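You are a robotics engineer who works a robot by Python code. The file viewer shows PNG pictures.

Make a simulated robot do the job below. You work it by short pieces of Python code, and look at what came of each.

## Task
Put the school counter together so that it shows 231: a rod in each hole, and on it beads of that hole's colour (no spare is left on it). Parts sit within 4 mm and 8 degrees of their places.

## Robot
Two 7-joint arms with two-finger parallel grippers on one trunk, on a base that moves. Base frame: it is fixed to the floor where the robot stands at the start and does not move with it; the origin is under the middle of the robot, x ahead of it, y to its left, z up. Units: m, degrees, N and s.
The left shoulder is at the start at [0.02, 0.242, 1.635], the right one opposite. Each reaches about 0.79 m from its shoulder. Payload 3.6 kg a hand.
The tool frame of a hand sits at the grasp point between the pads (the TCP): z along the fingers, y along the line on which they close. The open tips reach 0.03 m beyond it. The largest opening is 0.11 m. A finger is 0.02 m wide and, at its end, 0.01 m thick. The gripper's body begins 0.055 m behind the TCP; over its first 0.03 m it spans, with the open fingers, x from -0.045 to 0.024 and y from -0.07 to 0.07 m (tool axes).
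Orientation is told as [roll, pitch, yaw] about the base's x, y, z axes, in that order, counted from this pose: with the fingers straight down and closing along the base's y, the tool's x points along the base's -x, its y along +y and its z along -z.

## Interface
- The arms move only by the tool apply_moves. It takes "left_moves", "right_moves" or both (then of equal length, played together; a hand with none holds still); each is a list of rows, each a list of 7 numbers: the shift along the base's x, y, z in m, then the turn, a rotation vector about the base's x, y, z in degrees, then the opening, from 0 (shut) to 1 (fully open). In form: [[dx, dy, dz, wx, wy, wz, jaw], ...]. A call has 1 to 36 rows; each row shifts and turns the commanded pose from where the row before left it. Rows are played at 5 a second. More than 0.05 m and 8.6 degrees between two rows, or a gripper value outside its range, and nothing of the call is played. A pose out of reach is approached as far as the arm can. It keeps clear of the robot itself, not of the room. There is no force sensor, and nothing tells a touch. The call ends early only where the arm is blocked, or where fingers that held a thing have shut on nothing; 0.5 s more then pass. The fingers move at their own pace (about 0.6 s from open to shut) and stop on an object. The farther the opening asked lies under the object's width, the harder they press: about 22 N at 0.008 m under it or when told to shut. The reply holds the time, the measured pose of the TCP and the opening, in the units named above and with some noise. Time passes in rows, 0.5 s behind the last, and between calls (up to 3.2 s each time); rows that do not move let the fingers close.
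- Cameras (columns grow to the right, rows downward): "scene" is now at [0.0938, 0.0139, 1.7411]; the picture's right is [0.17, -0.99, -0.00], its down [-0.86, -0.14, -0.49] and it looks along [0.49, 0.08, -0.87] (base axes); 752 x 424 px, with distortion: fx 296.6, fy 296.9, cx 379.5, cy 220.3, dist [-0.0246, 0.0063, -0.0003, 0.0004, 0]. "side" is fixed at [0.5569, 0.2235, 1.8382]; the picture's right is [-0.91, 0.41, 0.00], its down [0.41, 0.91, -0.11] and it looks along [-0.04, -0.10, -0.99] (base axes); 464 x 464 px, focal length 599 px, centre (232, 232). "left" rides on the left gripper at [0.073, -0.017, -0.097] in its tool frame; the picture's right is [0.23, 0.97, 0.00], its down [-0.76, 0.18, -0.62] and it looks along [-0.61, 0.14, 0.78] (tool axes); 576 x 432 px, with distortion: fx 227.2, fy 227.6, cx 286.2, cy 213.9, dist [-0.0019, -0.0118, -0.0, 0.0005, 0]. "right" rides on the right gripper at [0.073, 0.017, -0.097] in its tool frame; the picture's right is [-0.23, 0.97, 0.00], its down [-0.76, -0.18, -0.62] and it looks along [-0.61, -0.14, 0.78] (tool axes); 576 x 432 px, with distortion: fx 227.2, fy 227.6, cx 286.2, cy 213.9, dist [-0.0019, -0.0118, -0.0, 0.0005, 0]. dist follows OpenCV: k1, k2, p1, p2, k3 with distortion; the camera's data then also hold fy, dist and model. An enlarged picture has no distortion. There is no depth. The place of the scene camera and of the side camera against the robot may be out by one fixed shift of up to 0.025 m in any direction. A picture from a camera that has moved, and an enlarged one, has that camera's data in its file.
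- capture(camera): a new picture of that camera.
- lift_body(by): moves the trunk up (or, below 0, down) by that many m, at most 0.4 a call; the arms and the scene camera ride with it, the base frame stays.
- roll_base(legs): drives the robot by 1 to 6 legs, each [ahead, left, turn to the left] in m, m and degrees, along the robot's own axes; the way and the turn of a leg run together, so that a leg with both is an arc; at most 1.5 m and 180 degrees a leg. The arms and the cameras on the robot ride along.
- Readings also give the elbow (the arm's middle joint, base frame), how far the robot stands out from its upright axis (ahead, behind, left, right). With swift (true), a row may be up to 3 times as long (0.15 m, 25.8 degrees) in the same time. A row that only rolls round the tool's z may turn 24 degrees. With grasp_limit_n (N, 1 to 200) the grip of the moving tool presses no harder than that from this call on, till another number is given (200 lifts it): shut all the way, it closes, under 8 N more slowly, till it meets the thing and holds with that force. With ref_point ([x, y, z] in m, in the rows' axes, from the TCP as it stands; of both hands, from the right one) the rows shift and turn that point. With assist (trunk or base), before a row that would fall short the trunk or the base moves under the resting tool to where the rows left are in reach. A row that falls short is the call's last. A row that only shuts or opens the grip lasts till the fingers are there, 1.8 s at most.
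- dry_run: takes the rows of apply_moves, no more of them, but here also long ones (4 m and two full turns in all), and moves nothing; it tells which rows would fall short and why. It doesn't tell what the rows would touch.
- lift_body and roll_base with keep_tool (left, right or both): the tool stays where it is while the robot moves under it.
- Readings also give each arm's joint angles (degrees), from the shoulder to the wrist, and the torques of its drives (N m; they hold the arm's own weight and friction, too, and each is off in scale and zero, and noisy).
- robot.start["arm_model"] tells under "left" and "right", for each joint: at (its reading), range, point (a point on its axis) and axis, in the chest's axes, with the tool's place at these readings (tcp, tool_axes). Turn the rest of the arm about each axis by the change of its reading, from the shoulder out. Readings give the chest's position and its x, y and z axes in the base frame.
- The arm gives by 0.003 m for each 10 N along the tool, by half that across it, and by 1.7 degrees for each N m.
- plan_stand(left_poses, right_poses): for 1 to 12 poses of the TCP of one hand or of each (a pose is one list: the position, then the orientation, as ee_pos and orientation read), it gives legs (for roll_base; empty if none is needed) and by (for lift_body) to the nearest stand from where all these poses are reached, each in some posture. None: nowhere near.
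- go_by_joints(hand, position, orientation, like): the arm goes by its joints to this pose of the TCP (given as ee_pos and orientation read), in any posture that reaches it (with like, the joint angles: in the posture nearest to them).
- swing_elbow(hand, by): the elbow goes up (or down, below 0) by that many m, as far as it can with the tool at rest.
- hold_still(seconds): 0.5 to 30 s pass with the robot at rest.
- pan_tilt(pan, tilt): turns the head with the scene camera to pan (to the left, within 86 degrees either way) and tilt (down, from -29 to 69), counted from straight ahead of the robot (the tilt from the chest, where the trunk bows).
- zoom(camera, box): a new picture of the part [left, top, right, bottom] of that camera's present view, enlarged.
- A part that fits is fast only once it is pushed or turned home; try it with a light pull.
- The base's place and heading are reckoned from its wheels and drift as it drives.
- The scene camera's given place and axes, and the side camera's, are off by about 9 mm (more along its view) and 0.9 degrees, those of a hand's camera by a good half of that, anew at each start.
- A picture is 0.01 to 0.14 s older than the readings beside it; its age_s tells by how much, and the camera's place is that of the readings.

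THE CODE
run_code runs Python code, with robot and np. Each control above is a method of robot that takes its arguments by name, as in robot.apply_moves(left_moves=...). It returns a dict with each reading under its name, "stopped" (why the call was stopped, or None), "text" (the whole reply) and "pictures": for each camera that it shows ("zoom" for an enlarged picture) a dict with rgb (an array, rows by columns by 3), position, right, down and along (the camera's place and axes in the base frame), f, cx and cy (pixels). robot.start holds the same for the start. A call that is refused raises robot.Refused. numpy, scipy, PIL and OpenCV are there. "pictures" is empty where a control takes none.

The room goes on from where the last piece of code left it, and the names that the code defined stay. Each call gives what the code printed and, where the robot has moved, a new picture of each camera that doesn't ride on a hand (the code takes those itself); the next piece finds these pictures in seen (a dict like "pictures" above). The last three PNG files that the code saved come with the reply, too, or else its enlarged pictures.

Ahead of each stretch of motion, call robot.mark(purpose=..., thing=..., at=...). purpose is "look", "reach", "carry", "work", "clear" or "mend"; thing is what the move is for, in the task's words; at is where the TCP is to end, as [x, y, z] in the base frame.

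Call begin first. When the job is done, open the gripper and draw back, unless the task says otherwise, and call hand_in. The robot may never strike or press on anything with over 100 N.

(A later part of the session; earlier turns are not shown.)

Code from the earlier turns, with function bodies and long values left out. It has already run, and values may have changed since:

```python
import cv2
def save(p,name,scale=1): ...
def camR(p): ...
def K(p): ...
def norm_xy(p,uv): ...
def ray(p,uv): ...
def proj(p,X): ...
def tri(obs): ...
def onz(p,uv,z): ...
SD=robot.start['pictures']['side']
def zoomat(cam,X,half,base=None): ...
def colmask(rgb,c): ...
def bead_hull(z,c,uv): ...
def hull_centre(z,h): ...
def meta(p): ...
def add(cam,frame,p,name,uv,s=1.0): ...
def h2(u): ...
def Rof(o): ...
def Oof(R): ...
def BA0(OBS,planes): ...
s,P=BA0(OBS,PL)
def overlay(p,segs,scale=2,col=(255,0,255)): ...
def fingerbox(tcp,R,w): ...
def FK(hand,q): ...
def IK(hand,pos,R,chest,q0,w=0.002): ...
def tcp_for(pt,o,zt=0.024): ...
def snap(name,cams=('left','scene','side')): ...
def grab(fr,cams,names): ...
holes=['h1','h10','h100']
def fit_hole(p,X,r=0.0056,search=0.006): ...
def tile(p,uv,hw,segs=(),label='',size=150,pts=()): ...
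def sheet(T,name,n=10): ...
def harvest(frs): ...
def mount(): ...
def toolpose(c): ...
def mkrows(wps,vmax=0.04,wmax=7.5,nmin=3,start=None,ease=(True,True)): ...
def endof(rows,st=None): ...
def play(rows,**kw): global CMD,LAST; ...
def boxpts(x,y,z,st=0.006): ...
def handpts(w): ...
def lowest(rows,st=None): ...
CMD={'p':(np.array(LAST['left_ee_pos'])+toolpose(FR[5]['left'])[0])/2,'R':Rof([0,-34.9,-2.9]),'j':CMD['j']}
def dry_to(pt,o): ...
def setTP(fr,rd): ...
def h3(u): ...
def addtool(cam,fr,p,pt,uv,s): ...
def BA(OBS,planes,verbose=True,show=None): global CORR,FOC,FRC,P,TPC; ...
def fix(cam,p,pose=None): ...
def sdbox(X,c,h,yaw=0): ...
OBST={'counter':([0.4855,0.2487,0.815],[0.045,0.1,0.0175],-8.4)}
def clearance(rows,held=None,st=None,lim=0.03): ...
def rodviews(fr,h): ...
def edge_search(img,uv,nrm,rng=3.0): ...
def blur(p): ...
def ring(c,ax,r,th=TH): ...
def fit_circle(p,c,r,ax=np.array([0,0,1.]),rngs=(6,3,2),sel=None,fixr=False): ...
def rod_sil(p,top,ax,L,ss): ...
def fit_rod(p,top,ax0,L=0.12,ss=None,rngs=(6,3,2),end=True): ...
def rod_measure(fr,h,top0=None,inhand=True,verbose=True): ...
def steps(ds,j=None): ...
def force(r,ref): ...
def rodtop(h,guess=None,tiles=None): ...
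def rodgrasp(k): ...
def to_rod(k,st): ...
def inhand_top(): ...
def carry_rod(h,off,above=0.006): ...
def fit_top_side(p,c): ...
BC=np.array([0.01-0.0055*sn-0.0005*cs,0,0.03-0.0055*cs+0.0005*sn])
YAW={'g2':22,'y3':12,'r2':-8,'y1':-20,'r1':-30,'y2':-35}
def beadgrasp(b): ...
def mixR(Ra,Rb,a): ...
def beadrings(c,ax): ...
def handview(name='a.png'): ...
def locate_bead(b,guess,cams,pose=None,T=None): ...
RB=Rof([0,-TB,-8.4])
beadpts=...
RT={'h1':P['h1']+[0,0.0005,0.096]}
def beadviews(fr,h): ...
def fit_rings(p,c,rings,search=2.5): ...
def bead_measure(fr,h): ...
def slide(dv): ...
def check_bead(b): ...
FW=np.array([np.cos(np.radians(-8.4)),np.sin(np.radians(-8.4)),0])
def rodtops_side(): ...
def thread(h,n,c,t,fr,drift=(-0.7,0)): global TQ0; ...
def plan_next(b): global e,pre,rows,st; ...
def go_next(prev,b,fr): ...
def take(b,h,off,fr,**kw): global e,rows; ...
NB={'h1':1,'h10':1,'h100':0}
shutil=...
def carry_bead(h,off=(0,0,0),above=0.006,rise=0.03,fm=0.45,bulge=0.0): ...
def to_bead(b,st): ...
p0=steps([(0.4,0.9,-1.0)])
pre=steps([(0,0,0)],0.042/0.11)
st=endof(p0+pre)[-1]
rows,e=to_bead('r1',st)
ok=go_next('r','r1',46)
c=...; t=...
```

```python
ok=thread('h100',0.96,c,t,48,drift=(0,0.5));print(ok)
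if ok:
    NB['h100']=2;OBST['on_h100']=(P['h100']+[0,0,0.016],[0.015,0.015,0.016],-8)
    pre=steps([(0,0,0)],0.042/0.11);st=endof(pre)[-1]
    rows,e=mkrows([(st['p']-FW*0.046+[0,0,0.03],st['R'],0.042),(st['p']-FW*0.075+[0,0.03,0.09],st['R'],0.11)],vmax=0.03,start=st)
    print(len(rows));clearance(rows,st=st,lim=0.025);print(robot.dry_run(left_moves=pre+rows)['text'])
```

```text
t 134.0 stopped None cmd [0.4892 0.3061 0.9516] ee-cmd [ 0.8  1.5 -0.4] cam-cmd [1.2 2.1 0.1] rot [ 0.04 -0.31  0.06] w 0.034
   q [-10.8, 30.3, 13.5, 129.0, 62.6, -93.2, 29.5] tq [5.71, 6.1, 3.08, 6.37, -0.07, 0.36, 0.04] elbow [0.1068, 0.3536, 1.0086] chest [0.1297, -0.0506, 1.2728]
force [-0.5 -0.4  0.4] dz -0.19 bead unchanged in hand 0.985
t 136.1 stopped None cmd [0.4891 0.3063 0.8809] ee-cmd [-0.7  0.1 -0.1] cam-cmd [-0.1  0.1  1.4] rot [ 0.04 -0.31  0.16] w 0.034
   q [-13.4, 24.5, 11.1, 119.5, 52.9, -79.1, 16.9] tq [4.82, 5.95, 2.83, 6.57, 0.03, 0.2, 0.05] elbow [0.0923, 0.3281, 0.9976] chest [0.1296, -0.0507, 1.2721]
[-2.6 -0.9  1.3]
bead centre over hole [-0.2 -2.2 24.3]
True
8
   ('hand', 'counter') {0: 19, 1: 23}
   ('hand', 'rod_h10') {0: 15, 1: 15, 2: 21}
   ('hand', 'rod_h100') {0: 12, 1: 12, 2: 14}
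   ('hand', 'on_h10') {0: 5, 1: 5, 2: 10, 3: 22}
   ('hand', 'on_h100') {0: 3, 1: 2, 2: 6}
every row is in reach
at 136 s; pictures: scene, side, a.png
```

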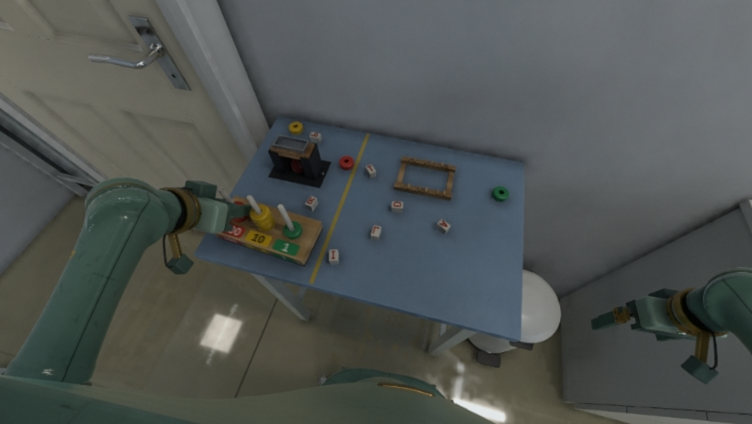

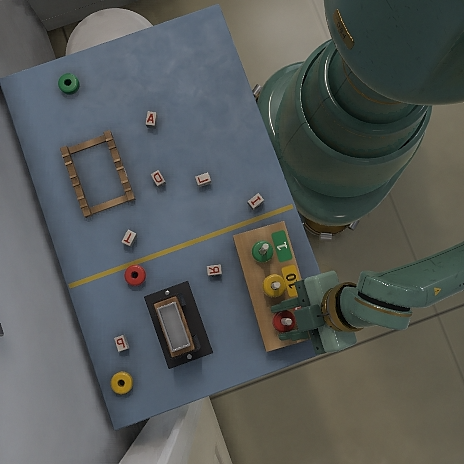

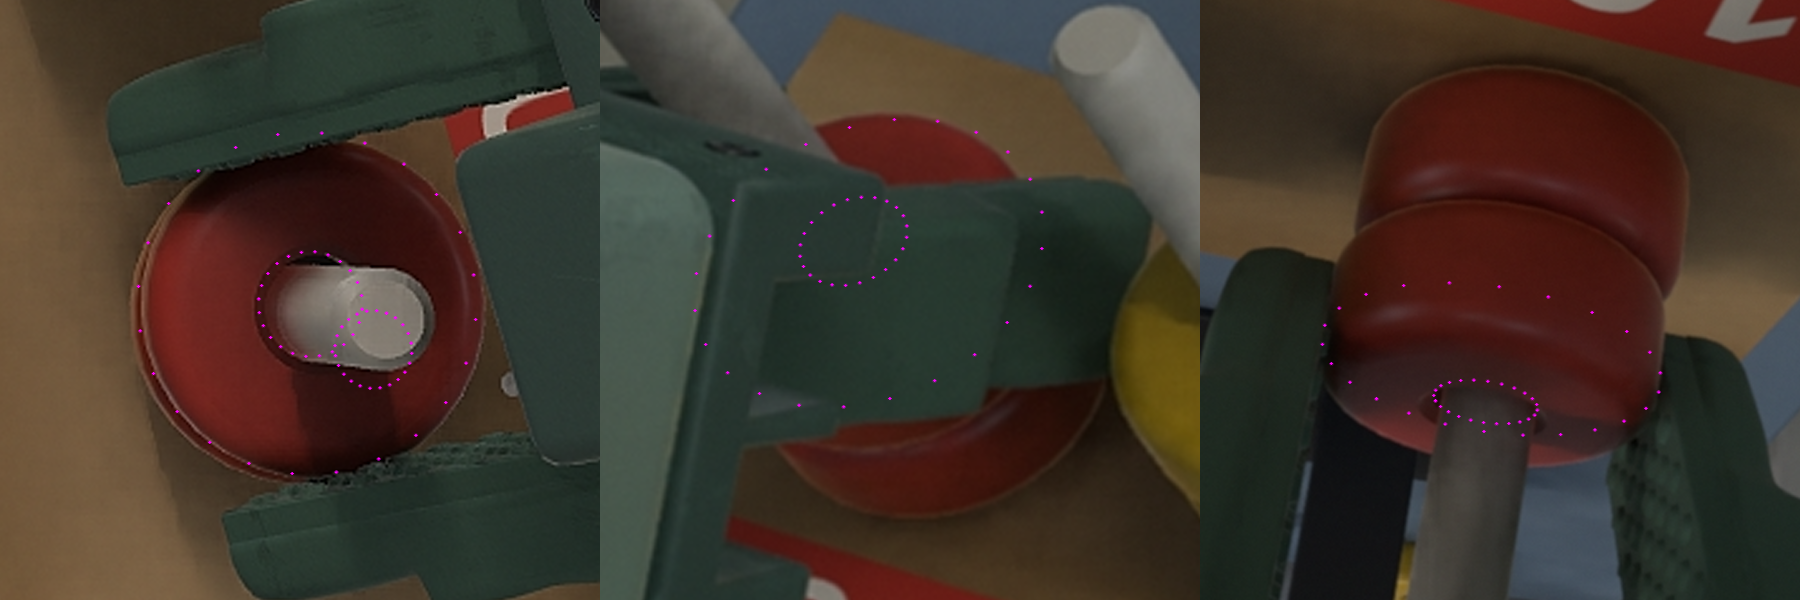

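```python
pre=steps([(0.6,1.2,0)])+steps([(0,0,0)],0.042/0.11);st=endof(pre)[-1]
rows,e=mkrows([(st['p']-FW*0.046+[0,0,0.03],st['R'],0.042),(st['p']-FW*0.085+[0,0.05,0.10],st['R'],0.11)],vmax=0.03,start=st)
clearance(rows,st=st,lim=0.02);t=robot.dry_run(left_moves=pre+rows)['text'];assert 'every row' in t,t
robot.mark(purpose='clear',thing='red bead',at=e['p'].tolist())
play(pre+rows);d=snap(50)
T=[]
for h in holes:
    X=rodtop(h,tiles=T);v=X-P[h];print('   lean deg',np.degrees(np.arctan2(np.hypot(v[0],v[1]),v[2])).round(2))
sheet(T,'c.png',6)
f=fix('scene',zoomat('scene',P['h10']+[0,0,0.035],45,fix('scene',d['scene'])));save(f,'a.png',2)
A=cv2.resize(SD['rgb'],None,fx=1.7,fy=1.7);B=cv2.resize(d['side']['rgb'],None,fx=1.7,fy=1.7);save(np.hstack([A,B]),'b.png')
for h in holes:
    fz=fix('side',zoomat('side',P[h]+[0,0,0.04],38.7,fix('side',SD)));c,q=fit_rings(fz,P[h]+[0,0,0.016*NB[h]-0.008],[(0.0065,0.008),(0.018,0.0)],1.5);print(h,'top bead vs hole',((c-P[h])*1e3).round(1))
for b in('r3','y4','g1'): check_bead(b)
```

```text
('hand', 'counter') {0: 19}
   ('hand', 'rod_h10') {0: 16, 1: 17}
   ('hand', 'rod_h100') {0: 14, 1: 13, 2: 15}
   ('hand', 'on_h10') {0: 6, 1: 6, 2: 12}
   ('hand', 'on_h100') {0: 4, 1: 3, 2: 6}
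t 138.7 stopped None cmd [0.4057 0.3699 0.9809] ee-cmd [ 0.8  0.3 -0.1] cam-cmd [1.3 1.4 1.9] rot [-0.28 -0.26 -0.28] w 0.1101
   q [-34.0, 34.8, 37.3, 135.8, 78.1, -84.9, 19.8] tq [0.61, 6.55, 3.7, 4.51, 0.0, 0.44, 0.02] elbow [0.0143, 0.3801, 1.0669] chest [0.1293, -0.0502, 1.2731]
h1 top vs hole [-0.32  0.26 96.1 ] [0.0, 0.0] side only [-0.32  0.24 96.  ]
   lean deg 0.25
h10 top vs hole [-0.45  0.31 96.15] [0.0, 0.0] side only [-0.47  0.33 96.  ]
   lean deg 0.32
h100 top vs hole [-0.7  -0.59 96.17] [0.0001, 0.0001] side only [-0.75 -0.54 96.  ]
   lean deg 0.55
h1 top bead vs hole [ 0.2 -0.1  8. ]
h10 top bead vs hole [-0.3 -0.1 40. ]
h100 top bead vs hole [-0.2 -1.  24. ]
r3 shift [-0.3  0.   0. ] score 5.3 colour 1.0
y4 shift [-0.23 -0.06  0.  ] score 5.92 colour 1.0
g1 shift [0.08 0.09 0.  ] score 5.67 colour 0.6111111111111112
at 139 s; pictures: scene, side, c.png, a.png, b.png
```

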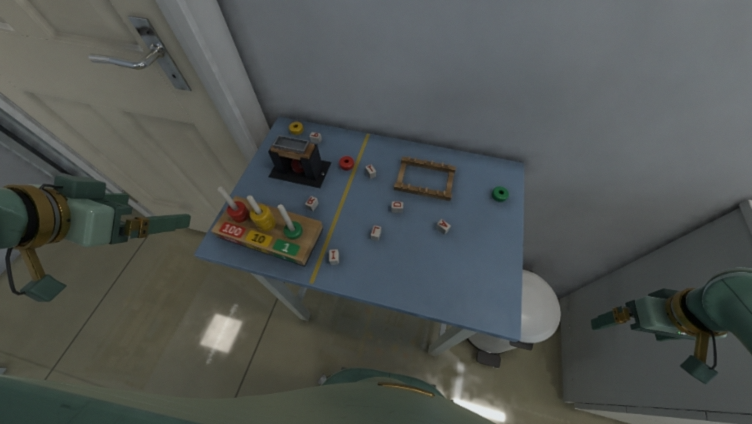

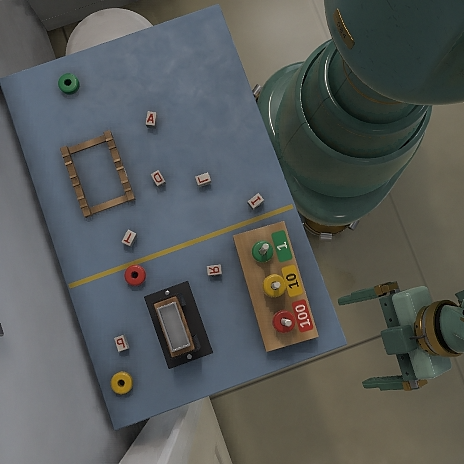

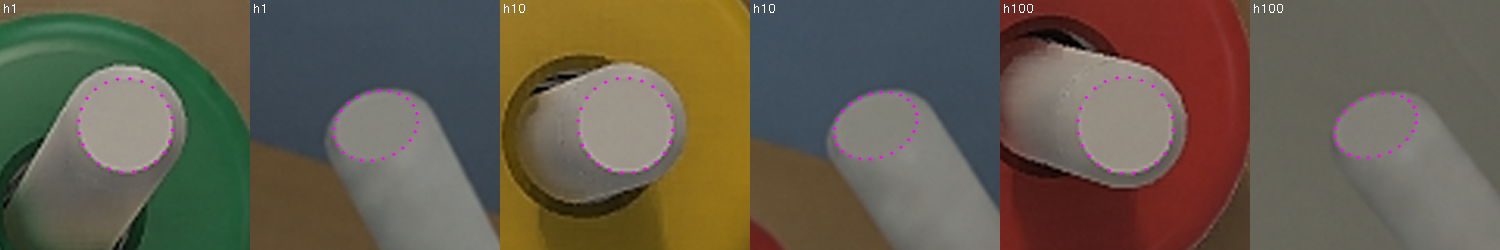

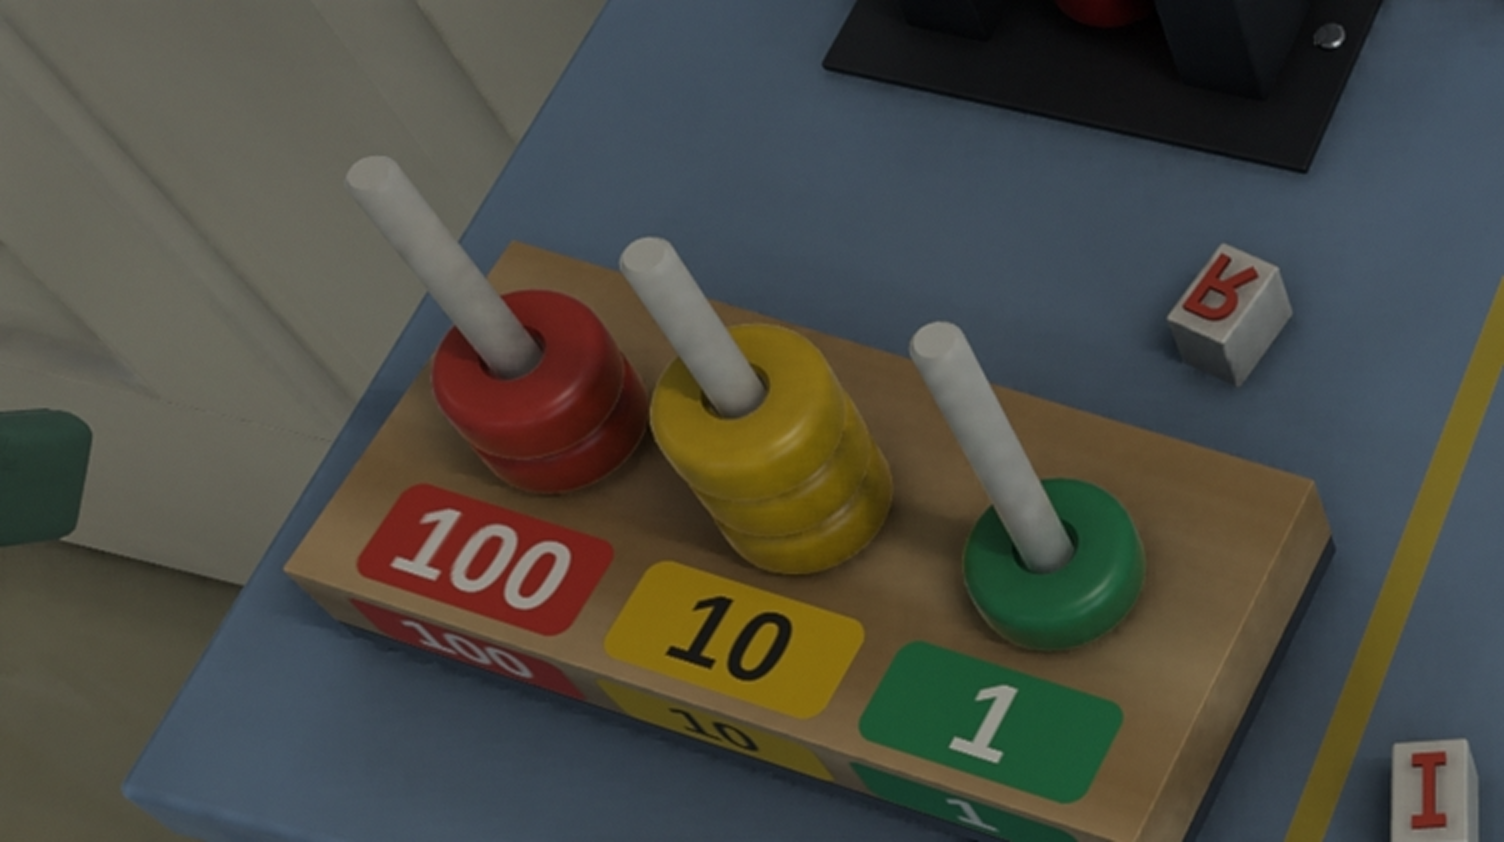

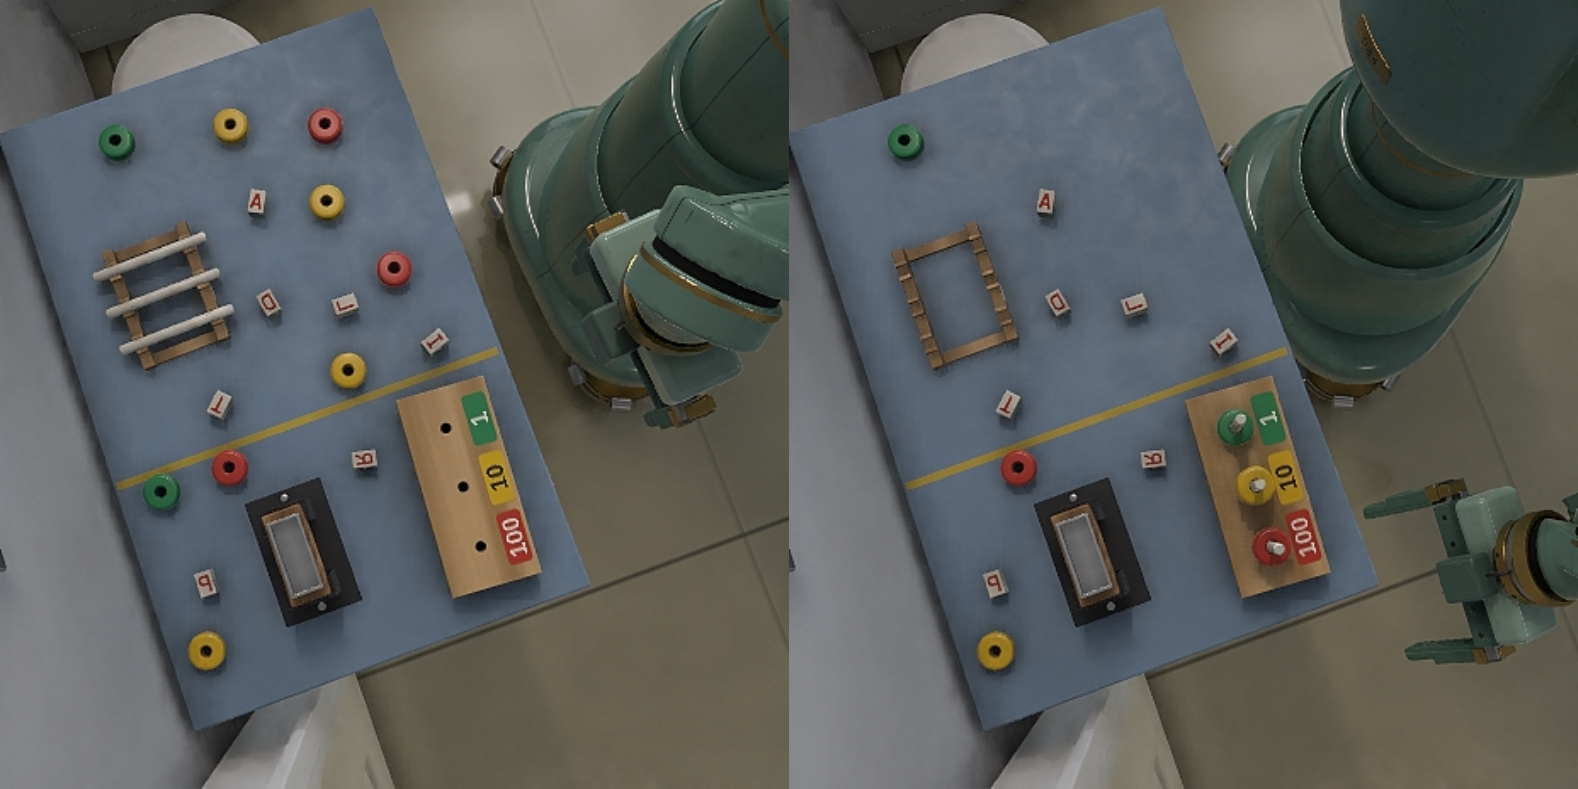

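Request:
hand_in()

```text
Handed in.
```

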